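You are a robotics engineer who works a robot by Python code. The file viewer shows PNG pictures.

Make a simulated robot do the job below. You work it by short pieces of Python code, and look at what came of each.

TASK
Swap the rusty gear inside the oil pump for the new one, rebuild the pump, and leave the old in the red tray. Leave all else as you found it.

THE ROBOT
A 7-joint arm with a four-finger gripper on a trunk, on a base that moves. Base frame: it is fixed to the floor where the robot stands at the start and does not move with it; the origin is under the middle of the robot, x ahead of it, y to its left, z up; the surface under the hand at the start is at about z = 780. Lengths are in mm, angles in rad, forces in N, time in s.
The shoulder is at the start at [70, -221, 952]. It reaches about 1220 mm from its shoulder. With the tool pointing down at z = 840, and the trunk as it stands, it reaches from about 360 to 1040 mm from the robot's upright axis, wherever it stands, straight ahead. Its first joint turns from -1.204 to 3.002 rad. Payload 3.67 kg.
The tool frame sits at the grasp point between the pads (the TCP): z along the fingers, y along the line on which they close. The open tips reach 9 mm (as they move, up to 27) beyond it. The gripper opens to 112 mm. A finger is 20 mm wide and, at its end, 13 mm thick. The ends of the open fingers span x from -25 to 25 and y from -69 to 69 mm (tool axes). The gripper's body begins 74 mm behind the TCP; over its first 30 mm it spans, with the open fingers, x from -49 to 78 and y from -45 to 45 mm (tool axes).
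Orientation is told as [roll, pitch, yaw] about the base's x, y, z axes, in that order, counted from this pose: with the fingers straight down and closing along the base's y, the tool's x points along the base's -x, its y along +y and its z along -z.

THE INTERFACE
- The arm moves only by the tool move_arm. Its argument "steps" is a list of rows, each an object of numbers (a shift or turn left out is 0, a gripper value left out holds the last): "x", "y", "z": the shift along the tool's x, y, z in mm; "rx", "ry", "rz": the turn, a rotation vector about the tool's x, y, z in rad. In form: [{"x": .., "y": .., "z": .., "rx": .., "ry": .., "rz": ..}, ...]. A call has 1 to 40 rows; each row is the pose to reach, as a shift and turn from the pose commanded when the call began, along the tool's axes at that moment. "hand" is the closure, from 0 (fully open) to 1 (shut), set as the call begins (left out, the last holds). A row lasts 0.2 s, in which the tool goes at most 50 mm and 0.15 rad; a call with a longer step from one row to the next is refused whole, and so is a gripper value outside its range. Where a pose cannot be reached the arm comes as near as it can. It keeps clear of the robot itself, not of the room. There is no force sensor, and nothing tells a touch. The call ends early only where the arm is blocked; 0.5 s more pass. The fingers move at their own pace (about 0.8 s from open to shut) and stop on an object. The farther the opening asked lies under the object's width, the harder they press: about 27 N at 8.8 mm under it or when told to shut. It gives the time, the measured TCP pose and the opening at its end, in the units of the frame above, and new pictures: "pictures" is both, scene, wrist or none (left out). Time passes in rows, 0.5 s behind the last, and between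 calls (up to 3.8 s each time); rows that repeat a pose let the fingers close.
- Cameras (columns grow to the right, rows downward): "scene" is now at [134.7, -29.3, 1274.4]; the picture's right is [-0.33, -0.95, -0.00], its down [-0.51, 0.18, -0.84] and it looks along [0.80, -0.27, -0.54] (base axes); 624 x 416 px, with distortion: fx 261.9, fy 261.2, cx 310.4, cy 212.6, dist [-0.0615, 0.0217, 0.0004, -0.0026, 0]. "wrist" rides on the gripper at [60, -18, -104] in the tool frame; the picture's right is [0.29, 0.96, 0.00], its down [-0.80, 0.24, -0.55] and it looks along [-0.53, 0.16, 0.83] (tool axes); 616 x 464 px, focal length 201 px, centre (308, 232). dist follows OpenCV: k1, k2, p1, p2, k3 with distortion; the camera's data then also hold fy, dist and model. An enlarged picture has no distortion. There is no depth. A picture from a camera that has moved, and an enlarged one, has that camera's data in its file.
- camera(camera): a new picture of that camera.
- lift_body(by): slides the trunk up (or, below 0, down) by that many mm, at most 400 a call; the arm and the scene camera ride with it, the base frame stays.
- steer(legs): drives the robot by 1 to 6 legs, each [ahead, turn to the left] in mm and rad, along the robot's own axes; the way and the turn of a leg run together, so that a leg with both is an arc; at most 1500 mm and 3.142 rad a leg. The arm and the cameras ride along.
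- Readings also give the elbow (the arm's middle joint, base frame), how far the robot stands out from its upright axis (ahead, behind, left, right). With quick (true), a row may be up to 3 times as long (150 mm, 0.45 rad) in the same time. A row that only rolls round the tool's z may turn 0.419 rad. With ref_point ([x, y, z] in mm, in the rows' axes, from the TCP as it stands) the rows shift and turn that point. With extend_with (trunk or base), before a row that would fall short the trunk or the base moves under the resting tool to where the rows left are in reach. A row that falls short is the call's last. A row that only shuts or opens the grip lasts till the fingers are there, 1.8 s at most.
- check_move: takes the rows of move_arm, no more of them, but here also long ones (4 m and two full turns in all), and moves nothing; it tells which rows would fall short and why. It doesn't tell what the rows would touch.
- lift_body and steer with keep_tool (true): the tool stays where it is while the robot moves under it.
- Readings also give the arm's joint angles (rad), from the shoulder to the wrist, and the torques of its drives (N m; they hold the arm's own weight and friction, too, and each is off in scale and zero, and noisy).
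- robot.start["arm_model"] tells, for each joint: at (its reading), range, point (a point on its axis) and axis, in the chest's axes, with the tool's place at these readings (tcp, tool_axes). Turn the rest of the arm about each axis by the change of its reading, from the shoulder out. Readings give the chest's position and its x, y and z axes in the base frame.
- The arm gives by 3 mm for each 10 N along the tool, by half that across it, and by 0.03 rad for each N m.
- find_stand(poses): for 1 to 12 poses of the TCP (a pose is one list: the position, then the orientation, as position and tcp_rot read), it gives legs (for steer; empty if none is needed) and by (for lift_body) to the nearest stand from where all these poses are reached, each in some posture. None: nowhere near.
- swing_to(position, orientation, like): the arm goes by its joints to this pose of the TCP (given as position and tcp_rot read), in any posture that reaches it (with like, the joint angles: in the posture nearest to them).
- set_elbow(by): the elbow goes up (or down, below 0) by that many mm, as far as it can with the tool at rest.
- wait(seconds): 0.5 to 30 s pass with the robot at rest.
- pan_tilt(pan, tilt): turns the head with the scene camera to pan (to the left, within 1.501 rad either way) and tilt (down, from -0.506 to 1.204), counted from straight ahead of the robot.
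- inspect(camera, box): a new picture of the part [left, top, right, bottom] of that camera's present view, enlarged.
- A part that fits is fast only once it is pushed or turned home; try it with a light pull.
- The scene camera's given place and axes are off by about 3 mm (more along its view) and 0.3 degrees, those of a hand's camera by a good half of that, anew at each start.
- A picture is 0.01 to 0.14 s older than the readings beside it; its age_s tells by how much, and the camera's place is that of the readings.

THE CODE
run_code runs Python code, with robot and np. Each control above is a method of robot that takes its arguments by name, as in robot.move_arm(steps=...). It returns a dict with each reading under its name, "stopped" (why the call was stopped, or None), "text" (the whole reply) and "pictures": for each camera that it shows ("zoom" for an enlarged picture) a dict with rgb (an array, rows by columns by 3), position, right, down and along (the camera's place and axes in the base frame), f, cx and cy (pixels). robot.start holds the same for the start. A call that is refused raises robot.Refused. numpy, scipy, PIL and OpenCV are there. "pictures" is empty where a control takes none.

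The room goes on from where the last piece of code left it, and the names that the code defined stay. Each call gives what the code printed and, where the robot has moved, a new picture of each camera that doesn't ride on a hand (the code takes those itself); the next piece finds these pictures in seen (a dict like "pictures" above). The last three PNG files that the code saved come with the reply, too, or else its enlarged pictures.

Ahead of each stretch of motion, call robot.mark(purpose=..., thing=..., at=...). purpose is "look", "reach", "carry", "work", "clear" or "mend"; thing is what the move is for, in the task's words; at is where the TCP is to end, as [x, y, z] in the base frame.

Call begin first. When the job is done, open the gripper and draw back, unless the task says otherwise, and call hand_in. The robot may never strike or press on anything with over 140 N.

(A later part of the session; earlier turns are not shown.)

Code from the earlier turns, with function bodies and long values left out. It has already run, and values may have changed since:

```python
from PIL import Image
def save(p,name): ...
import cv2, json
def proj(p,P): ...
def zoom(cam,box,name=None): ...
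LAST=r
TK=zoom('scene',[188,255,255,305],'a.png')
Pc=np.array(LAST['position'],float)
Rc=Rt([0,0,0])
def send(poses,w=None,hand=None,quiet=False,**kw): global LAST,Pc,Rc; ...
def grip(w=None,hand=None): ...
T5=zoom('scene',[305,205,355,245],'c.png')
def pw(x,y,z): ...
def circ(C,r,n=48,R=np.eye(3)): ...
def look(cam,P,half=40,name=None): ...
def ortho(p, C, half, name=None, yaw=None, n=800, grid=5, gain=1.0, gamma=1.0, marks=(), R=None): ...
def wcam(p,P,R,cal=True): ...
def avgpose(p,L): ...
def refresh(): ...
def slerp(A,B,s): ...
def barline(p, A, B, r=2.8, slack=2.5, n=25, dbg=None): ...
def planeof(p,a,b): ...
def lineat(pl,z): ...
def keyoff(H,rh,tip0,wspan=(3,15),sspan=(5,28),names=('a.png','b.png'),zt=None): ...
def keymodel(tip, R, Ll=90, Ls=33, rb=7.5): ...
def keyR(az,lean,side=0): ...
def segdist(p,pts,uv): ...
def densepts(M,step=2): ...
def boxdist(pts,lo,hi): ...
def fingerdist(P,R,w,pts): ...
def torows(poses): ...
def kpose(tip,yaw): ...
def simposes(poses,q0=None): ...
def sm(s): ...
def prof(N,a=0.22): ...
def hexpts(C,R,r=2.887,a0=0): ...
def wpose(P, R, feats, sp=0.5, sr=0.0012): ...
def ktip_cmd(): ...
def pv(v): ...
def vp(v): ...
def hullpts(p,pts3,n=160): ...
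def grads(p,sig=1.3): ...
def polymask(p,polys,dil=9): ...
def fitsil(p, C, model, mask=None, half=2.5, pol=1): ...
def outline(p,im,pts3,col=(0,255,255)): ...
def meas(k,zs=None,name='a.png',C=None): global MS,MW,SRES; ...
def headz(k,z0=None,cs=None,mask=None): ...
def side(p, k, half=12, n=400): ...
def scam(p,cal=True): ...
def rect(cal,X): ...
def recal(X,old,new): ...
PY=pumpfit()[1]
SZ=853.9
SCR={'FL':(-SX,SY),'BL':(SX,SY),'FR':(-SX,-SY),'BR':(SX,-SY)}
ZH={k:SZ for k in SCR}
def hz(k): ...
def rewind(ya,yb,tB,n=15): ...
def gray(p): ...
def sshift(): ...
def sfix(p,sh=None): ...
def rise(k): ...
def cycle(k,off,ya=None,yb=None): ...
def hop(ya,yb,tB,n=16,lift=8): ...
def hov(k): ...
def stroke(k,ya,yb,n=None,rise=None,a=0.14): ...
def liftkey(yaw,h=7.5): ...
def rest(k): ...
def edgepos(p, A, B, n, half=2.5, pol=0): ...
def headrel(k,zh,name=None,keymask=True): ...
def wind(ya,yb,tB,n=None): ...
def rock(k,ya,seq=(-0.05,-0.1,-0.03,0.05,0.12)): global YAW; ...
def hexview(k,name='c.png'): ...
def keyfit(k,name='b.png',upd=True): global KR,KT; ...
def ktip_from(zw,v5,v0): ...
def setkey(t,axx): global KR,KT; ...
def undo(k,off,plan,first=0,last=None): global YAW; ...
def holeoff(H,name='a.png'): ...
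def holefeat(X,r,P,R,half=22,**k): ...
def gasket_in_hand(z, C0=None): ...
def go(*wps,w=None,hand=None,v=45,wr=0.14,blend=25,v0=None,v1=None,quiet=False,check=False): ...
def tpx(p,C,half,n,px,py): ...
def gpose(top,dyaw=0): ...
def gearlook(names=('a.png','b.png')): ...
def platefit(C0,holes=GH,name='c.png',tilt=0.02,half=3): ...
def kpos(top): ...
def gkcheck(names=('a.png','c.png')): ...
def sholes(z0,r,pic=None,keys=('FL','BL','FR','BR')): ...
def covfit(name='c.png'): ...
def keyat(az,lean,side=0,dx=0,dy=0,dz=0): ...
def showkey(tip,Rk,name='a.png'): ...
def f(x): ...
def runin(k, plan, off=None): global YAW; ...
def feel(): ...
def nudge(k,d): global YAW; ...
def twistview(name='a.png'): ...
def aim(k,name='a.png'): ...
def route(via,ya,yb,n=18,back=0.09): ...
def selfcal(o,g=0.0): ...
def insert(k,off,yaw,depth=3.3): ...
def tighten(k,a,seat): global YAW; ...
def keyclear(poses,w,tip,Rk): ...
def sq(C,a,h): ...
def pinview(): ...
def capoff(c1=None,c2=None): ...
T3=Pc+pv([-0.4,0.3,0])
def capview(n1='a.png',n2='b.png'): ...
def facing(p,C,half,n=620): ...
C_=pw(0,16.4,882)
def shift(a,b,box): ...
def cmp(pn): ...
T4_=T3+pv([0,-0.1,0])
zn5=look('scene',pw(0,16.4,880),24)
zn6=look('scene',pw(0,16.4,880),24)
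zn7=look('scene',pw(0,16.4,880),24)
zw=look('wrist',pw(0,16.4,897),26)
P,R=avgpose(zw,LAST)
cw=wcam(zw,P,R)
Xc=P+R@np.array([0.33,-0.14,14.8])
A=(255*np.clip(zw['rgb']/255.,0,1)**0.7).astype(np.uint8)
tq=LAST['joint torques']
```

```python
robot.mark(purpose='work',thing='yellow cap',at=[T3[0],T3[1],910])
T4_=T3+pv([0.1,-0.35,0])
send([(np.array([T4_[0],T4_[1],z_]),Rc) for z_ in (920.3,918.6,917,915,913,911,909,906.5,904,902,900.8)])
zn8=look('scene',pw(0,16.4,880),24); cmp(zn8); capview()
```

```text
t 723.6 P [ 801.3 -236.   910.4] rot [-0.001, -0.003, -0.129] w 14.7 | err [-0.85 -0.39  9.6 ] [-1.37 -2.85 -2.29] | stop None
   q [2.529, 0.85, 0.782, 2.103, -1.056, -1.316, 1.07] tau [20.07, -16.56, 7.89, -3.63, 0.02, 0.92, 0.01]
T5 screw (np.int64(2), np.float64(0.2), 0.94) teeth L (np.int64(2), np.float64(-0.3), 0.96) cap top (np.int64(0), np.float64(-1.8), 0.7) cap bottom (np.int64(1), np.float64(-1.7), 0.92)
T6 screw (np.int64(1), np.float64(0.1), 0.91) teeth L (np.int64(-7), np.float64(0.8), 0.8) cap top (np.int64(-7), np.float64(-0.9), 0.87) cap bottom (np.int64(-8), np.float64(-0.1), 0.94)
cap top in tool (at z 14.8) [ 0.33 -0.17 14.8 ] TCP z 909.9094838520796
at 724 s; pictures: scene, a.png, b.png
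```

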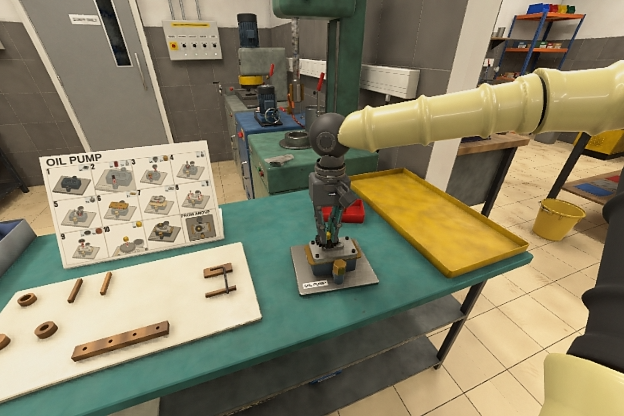

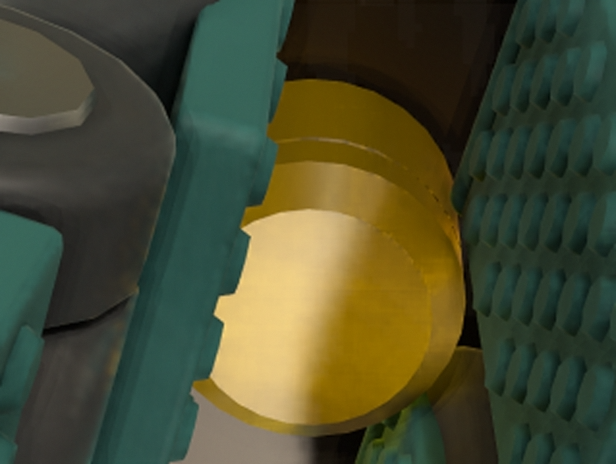

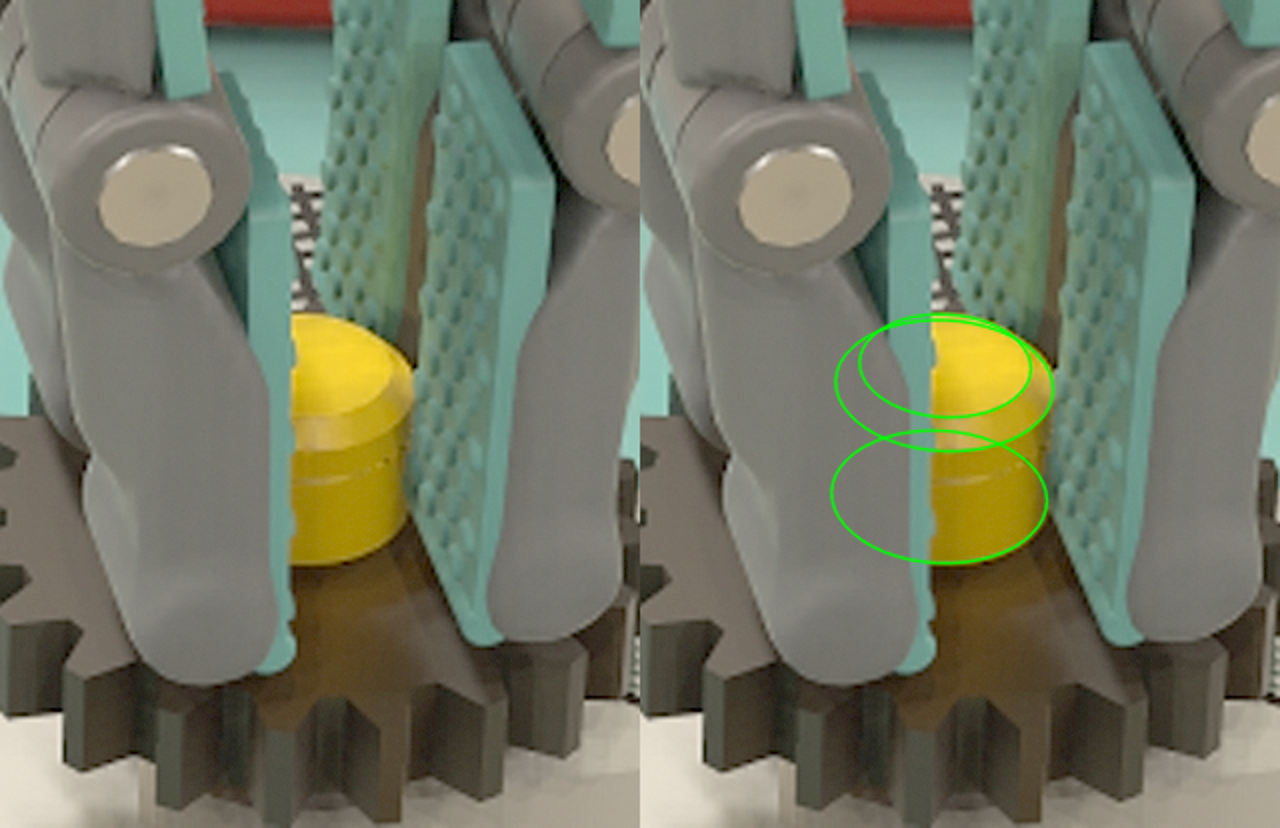

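```python
send([(np.array([T4_[0],T4_[1],z_]),Rc) for z_ in (904,907.5,909.8,910.9,911.4)])
tq=LAST['joint torques']; print('pull N ~',(tq[0]+1.6*tq[2]-56.5)/0.85)
zn9=look('scene',pw(0,16.4,880),24); cmp(zn9); capview()
```

```text
t 724.9 P [ 803.5 -234.8  910.8] rot [-0.001, 0.003, -0.129] w 14.7 | err [ 1.35  0.81 -0.6 ] [-0.61  3.1  -2.29] | stop None
   q [2.532, 0.846, 0.78, 2.1, -1.049, -1.316, 1.065] tau [31.65, -16.37, 16.89, -10.22, -0.04, 0.08, -0.04]
pull N ~ 2.557647058823529
T5 screw (np.int64(1), np.float64(0.0), 0.92) teeth L (np.int64(0), np.float64(-1.4), 0.96) cap top (np.int64(-5), np.float64(-6.0), 0.7) cap bottom (np.int64(-3), np.float64(-6.9), 0.94)
T6 screw (np.int64(0), np.float64(-0.1), 0.89) teeth L (np.int64(-9), np.float64(-0.3), 0.8) cap top (np.int64(-12), np.float64(-5.1), 0.85) cap bottom (np.int64(-12), np.float64(-5.1), 0.94)
cap top in tool (at z 14.8) [ 0.35 -0.15 14.8 ] TCP z 910.3404546569808
at 725 s; pictures: scene, a.png, b.png
```

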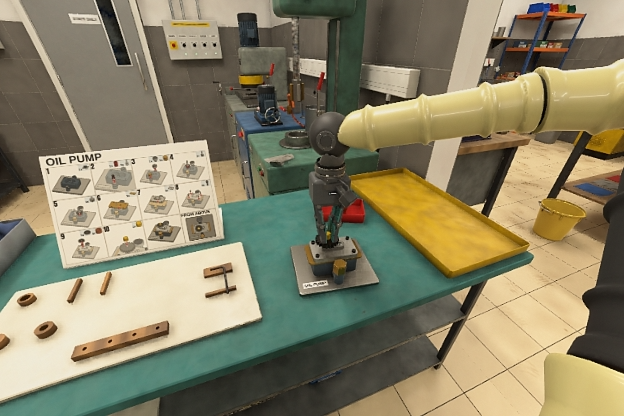

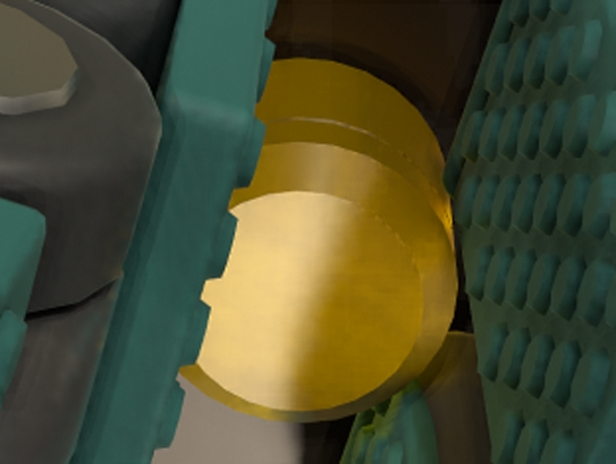

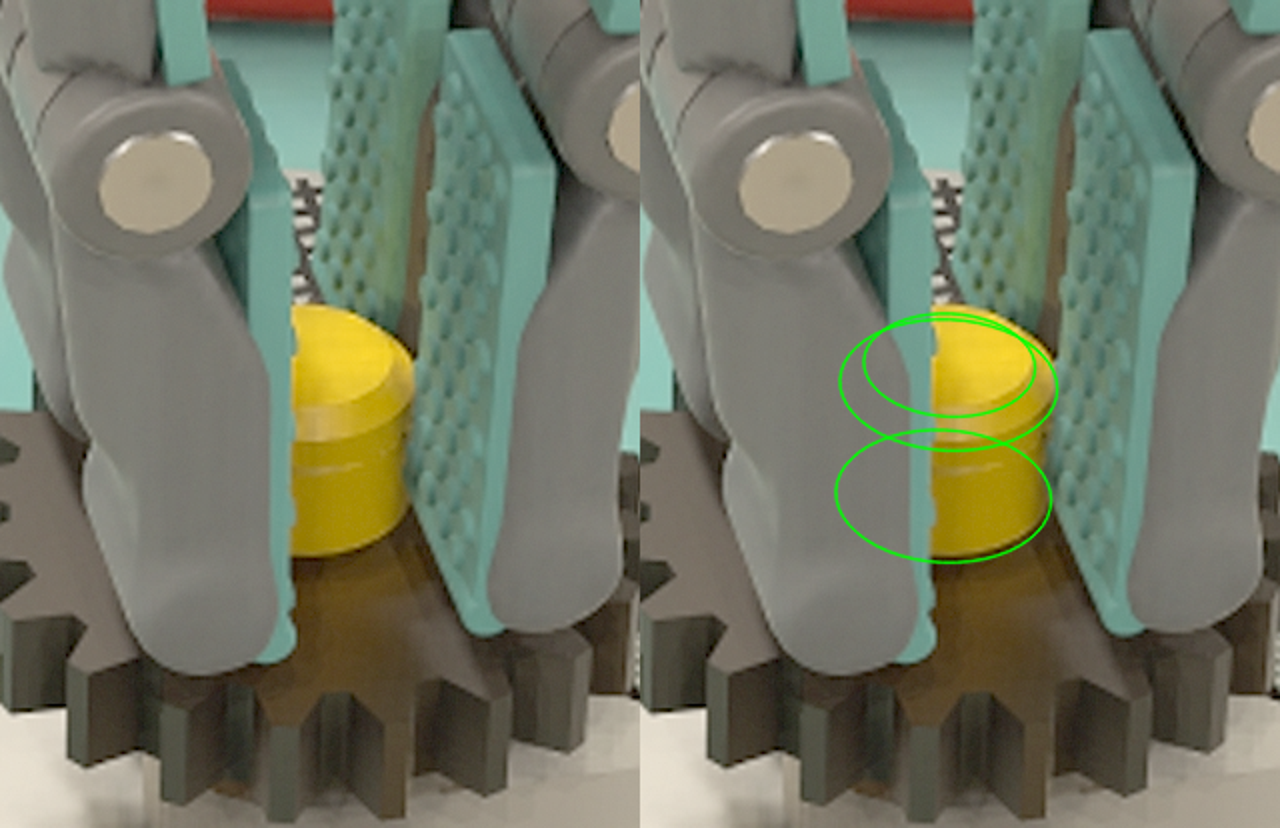

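```python
send([(np.array([T4_[0],T4_[1],z_]),Rc) for z_ in (909.8,908.8)])
robot.mark(purpose='clear',thing='yellow cap',at=[775,-235,1030])
grip(w=45)
zz=look('scene',pw(0,16.4,880),24); cmp(zz)
go(Pc+[0,0,70],[770,-228,1030],hand=0,v=35,blend=30,v0=6)
p=robot.camera(camera='wrist')['pictures']['wrist']; save(p,'c.png')
zf=look('scene',pw(0,16.4,880),24); cmp(zf)
Image.fromarray(np.hstack([facing(p_,C_,34) for p_ in (T5,zf)])).save('a.png')
zp=look('scene',pw(0,0,850),62,'b.png')
```

```text
t 725.5 P [ 803.2 -235.3  910.8] rot [0.001, -0.001, -0.127] w 14.7 | err [1.05 0.31 2.  ] [ 0.87 -1.12 -0.29] | stop None
   q [2.534, 0.848, 0.778, 2.103, -1.052, -1.312, 1.066] tau [27.68, -15.51, 13.6, -8.51, -0.15, 0.15, -0.02]
t 726.3 P [ 803.5 -236.1  908.3] rot [0.001, -0.001, -0.127] w 44.9 | err [ 1.35 -0.49 -0.5 ] [ 0.87 -1.12 -0.29] | stop None
   q [2.532, 0.85, 0.777, 2.105, -1.054, -1.309, 1.068] tau [30.74, -16.68, 15.9, -8.98, 0.07, 0.02, 0.06]
T5 screw (np.int64(-14), np.float64(8.6), 0.39) teeth L (np.int64(-4), np.int64(14), 0.35) cap top (np.int64(-1), np.float64(-1.2), 0.88) cap bottom (np.int64(-2), np.float64(-2.1), 0.97)
T6 screw (np.int64(-14), np.float64(9.5), 0.34) teeth L (np.int64(4), np.int64(-14), 0.32) cap top (np.int64(-10), np.float64(-0.7), 0.69) cap bottom (np.int64(-10), np.float64(-0.8), 0.94)
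t 728.1 P [ 772.2 -227.8 1032. ] rot [0.003, -0.003, -0.127] w 111.9 | err [2.2 0.2 2. ] [ 2.6  -3.36 -0.28] | stop None
   q [2.679, 0.845, 0.86, 2.051, -0.892, -1.484, 1.045] tau [26.88, -16.99, 14.1, -11.31, 0.04, -0.01, -0.05]
T5 screw (np.int64(0), np.float64(0.5), 0.91) teeth L (np.int64(-1), np.float64(-1.7), 0.93) cap top (np.int64(-2), np.float64(-0.7), 0.91) cap bottom (np.int64(-2), np.float64(-2.0), 0.96)
T6 screw (np.int64(-1), np.float64(0.3), 0.88) teeth L (np.int64(-11), np.float64(-0.5), 0.77) cap top (np.int64(-10), np.float64(-0.1), 0.74) cap bottom (np.int64(-11), np.float64(-0.2), 0.95)
at 728 s; pictures: scene, c.png, a.png, b.png
```

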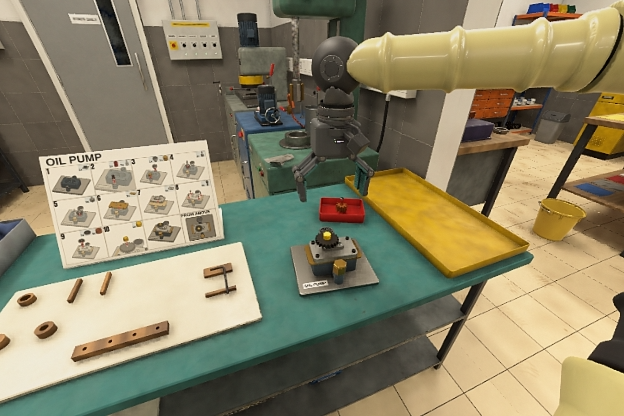

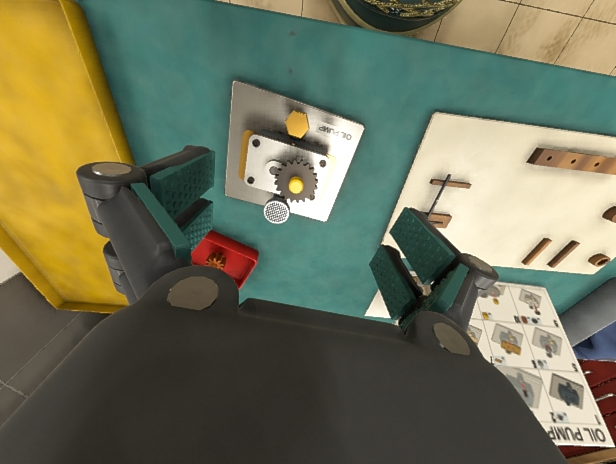

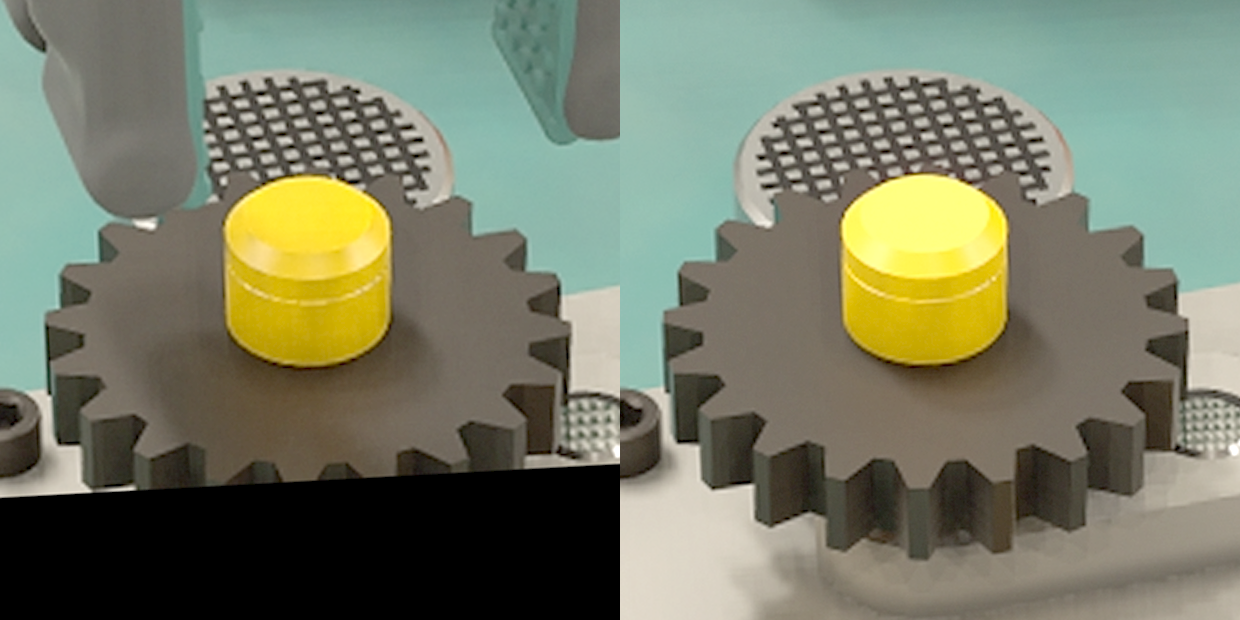

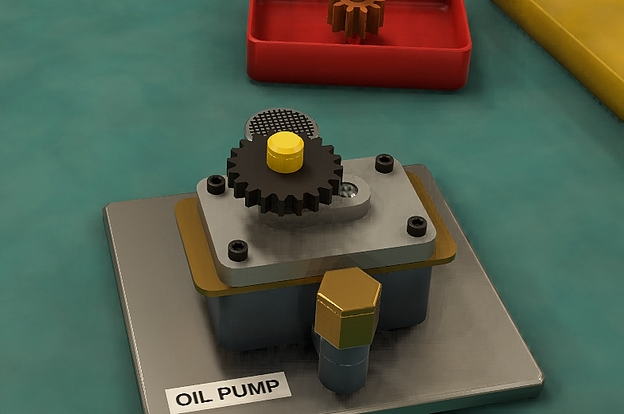

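```python
for k in SCR: ZH[k]=SZ; print(k,rest(k))
z=zoom('scene',[305,185,380,235],'a.png')
zk=look('scene',[820,22,803],60); c0=scam(TK); c1=scam(zk)
Image.fromarray(np.hstack([ortho(c_,[822,28,802],65,n=600) for c_ in (c0,c1)])).save('b.png')
z=zoom('scene',[0,215,280,402],'c.png')
```

```text
FL [-26.07  45.71  -0.07]
BL [25.92 45.64  0.14]
FR [-26.12 -46.27  -0.02]
BR [ 25.83 -46.44   0.04]
at 728 s; pictures: a.png, b.png, c.png
```

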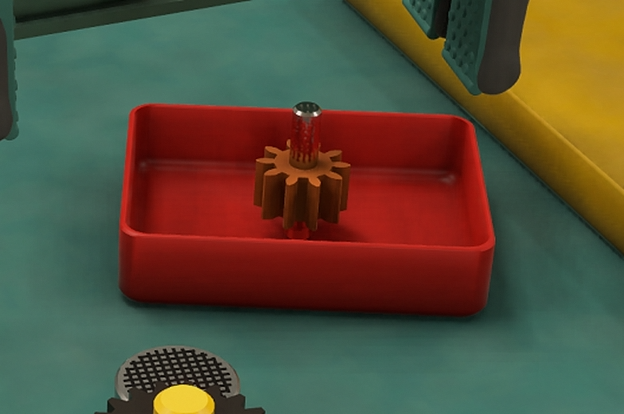

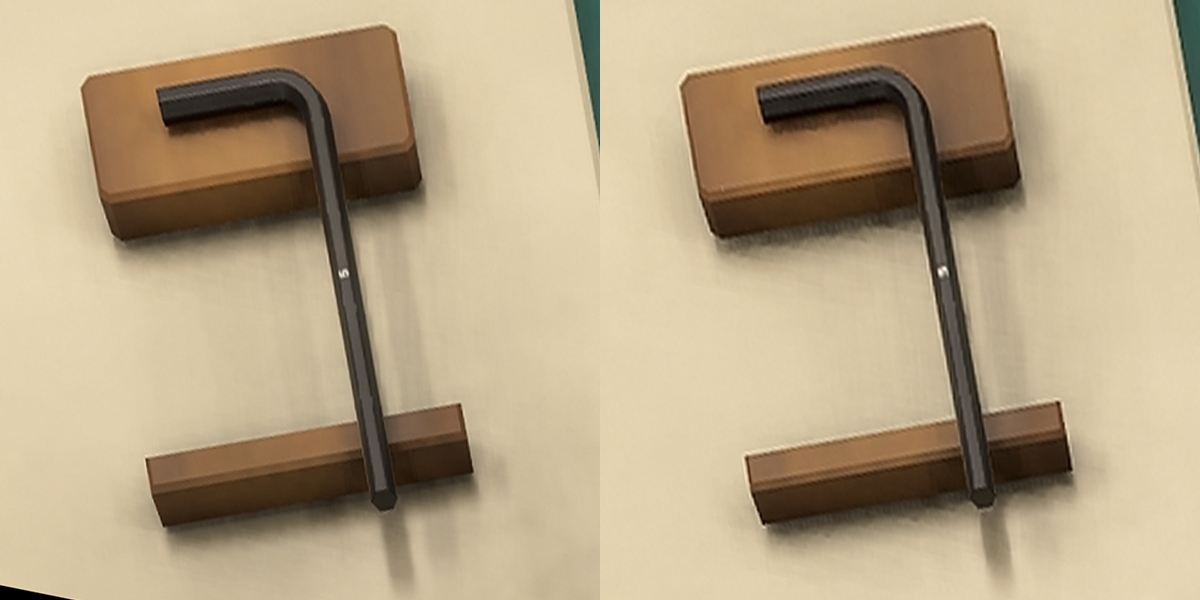

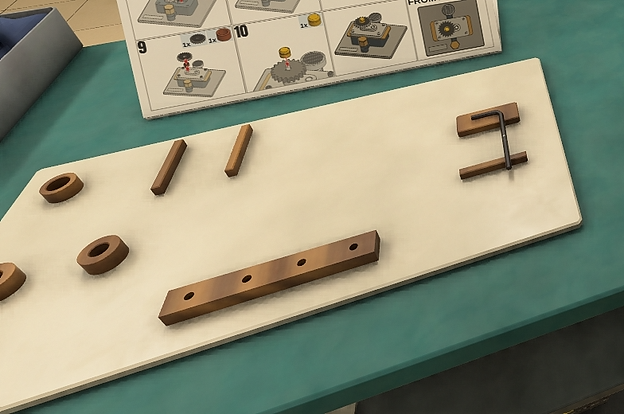

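Request:
hand_in()

```text
Handed in.
```

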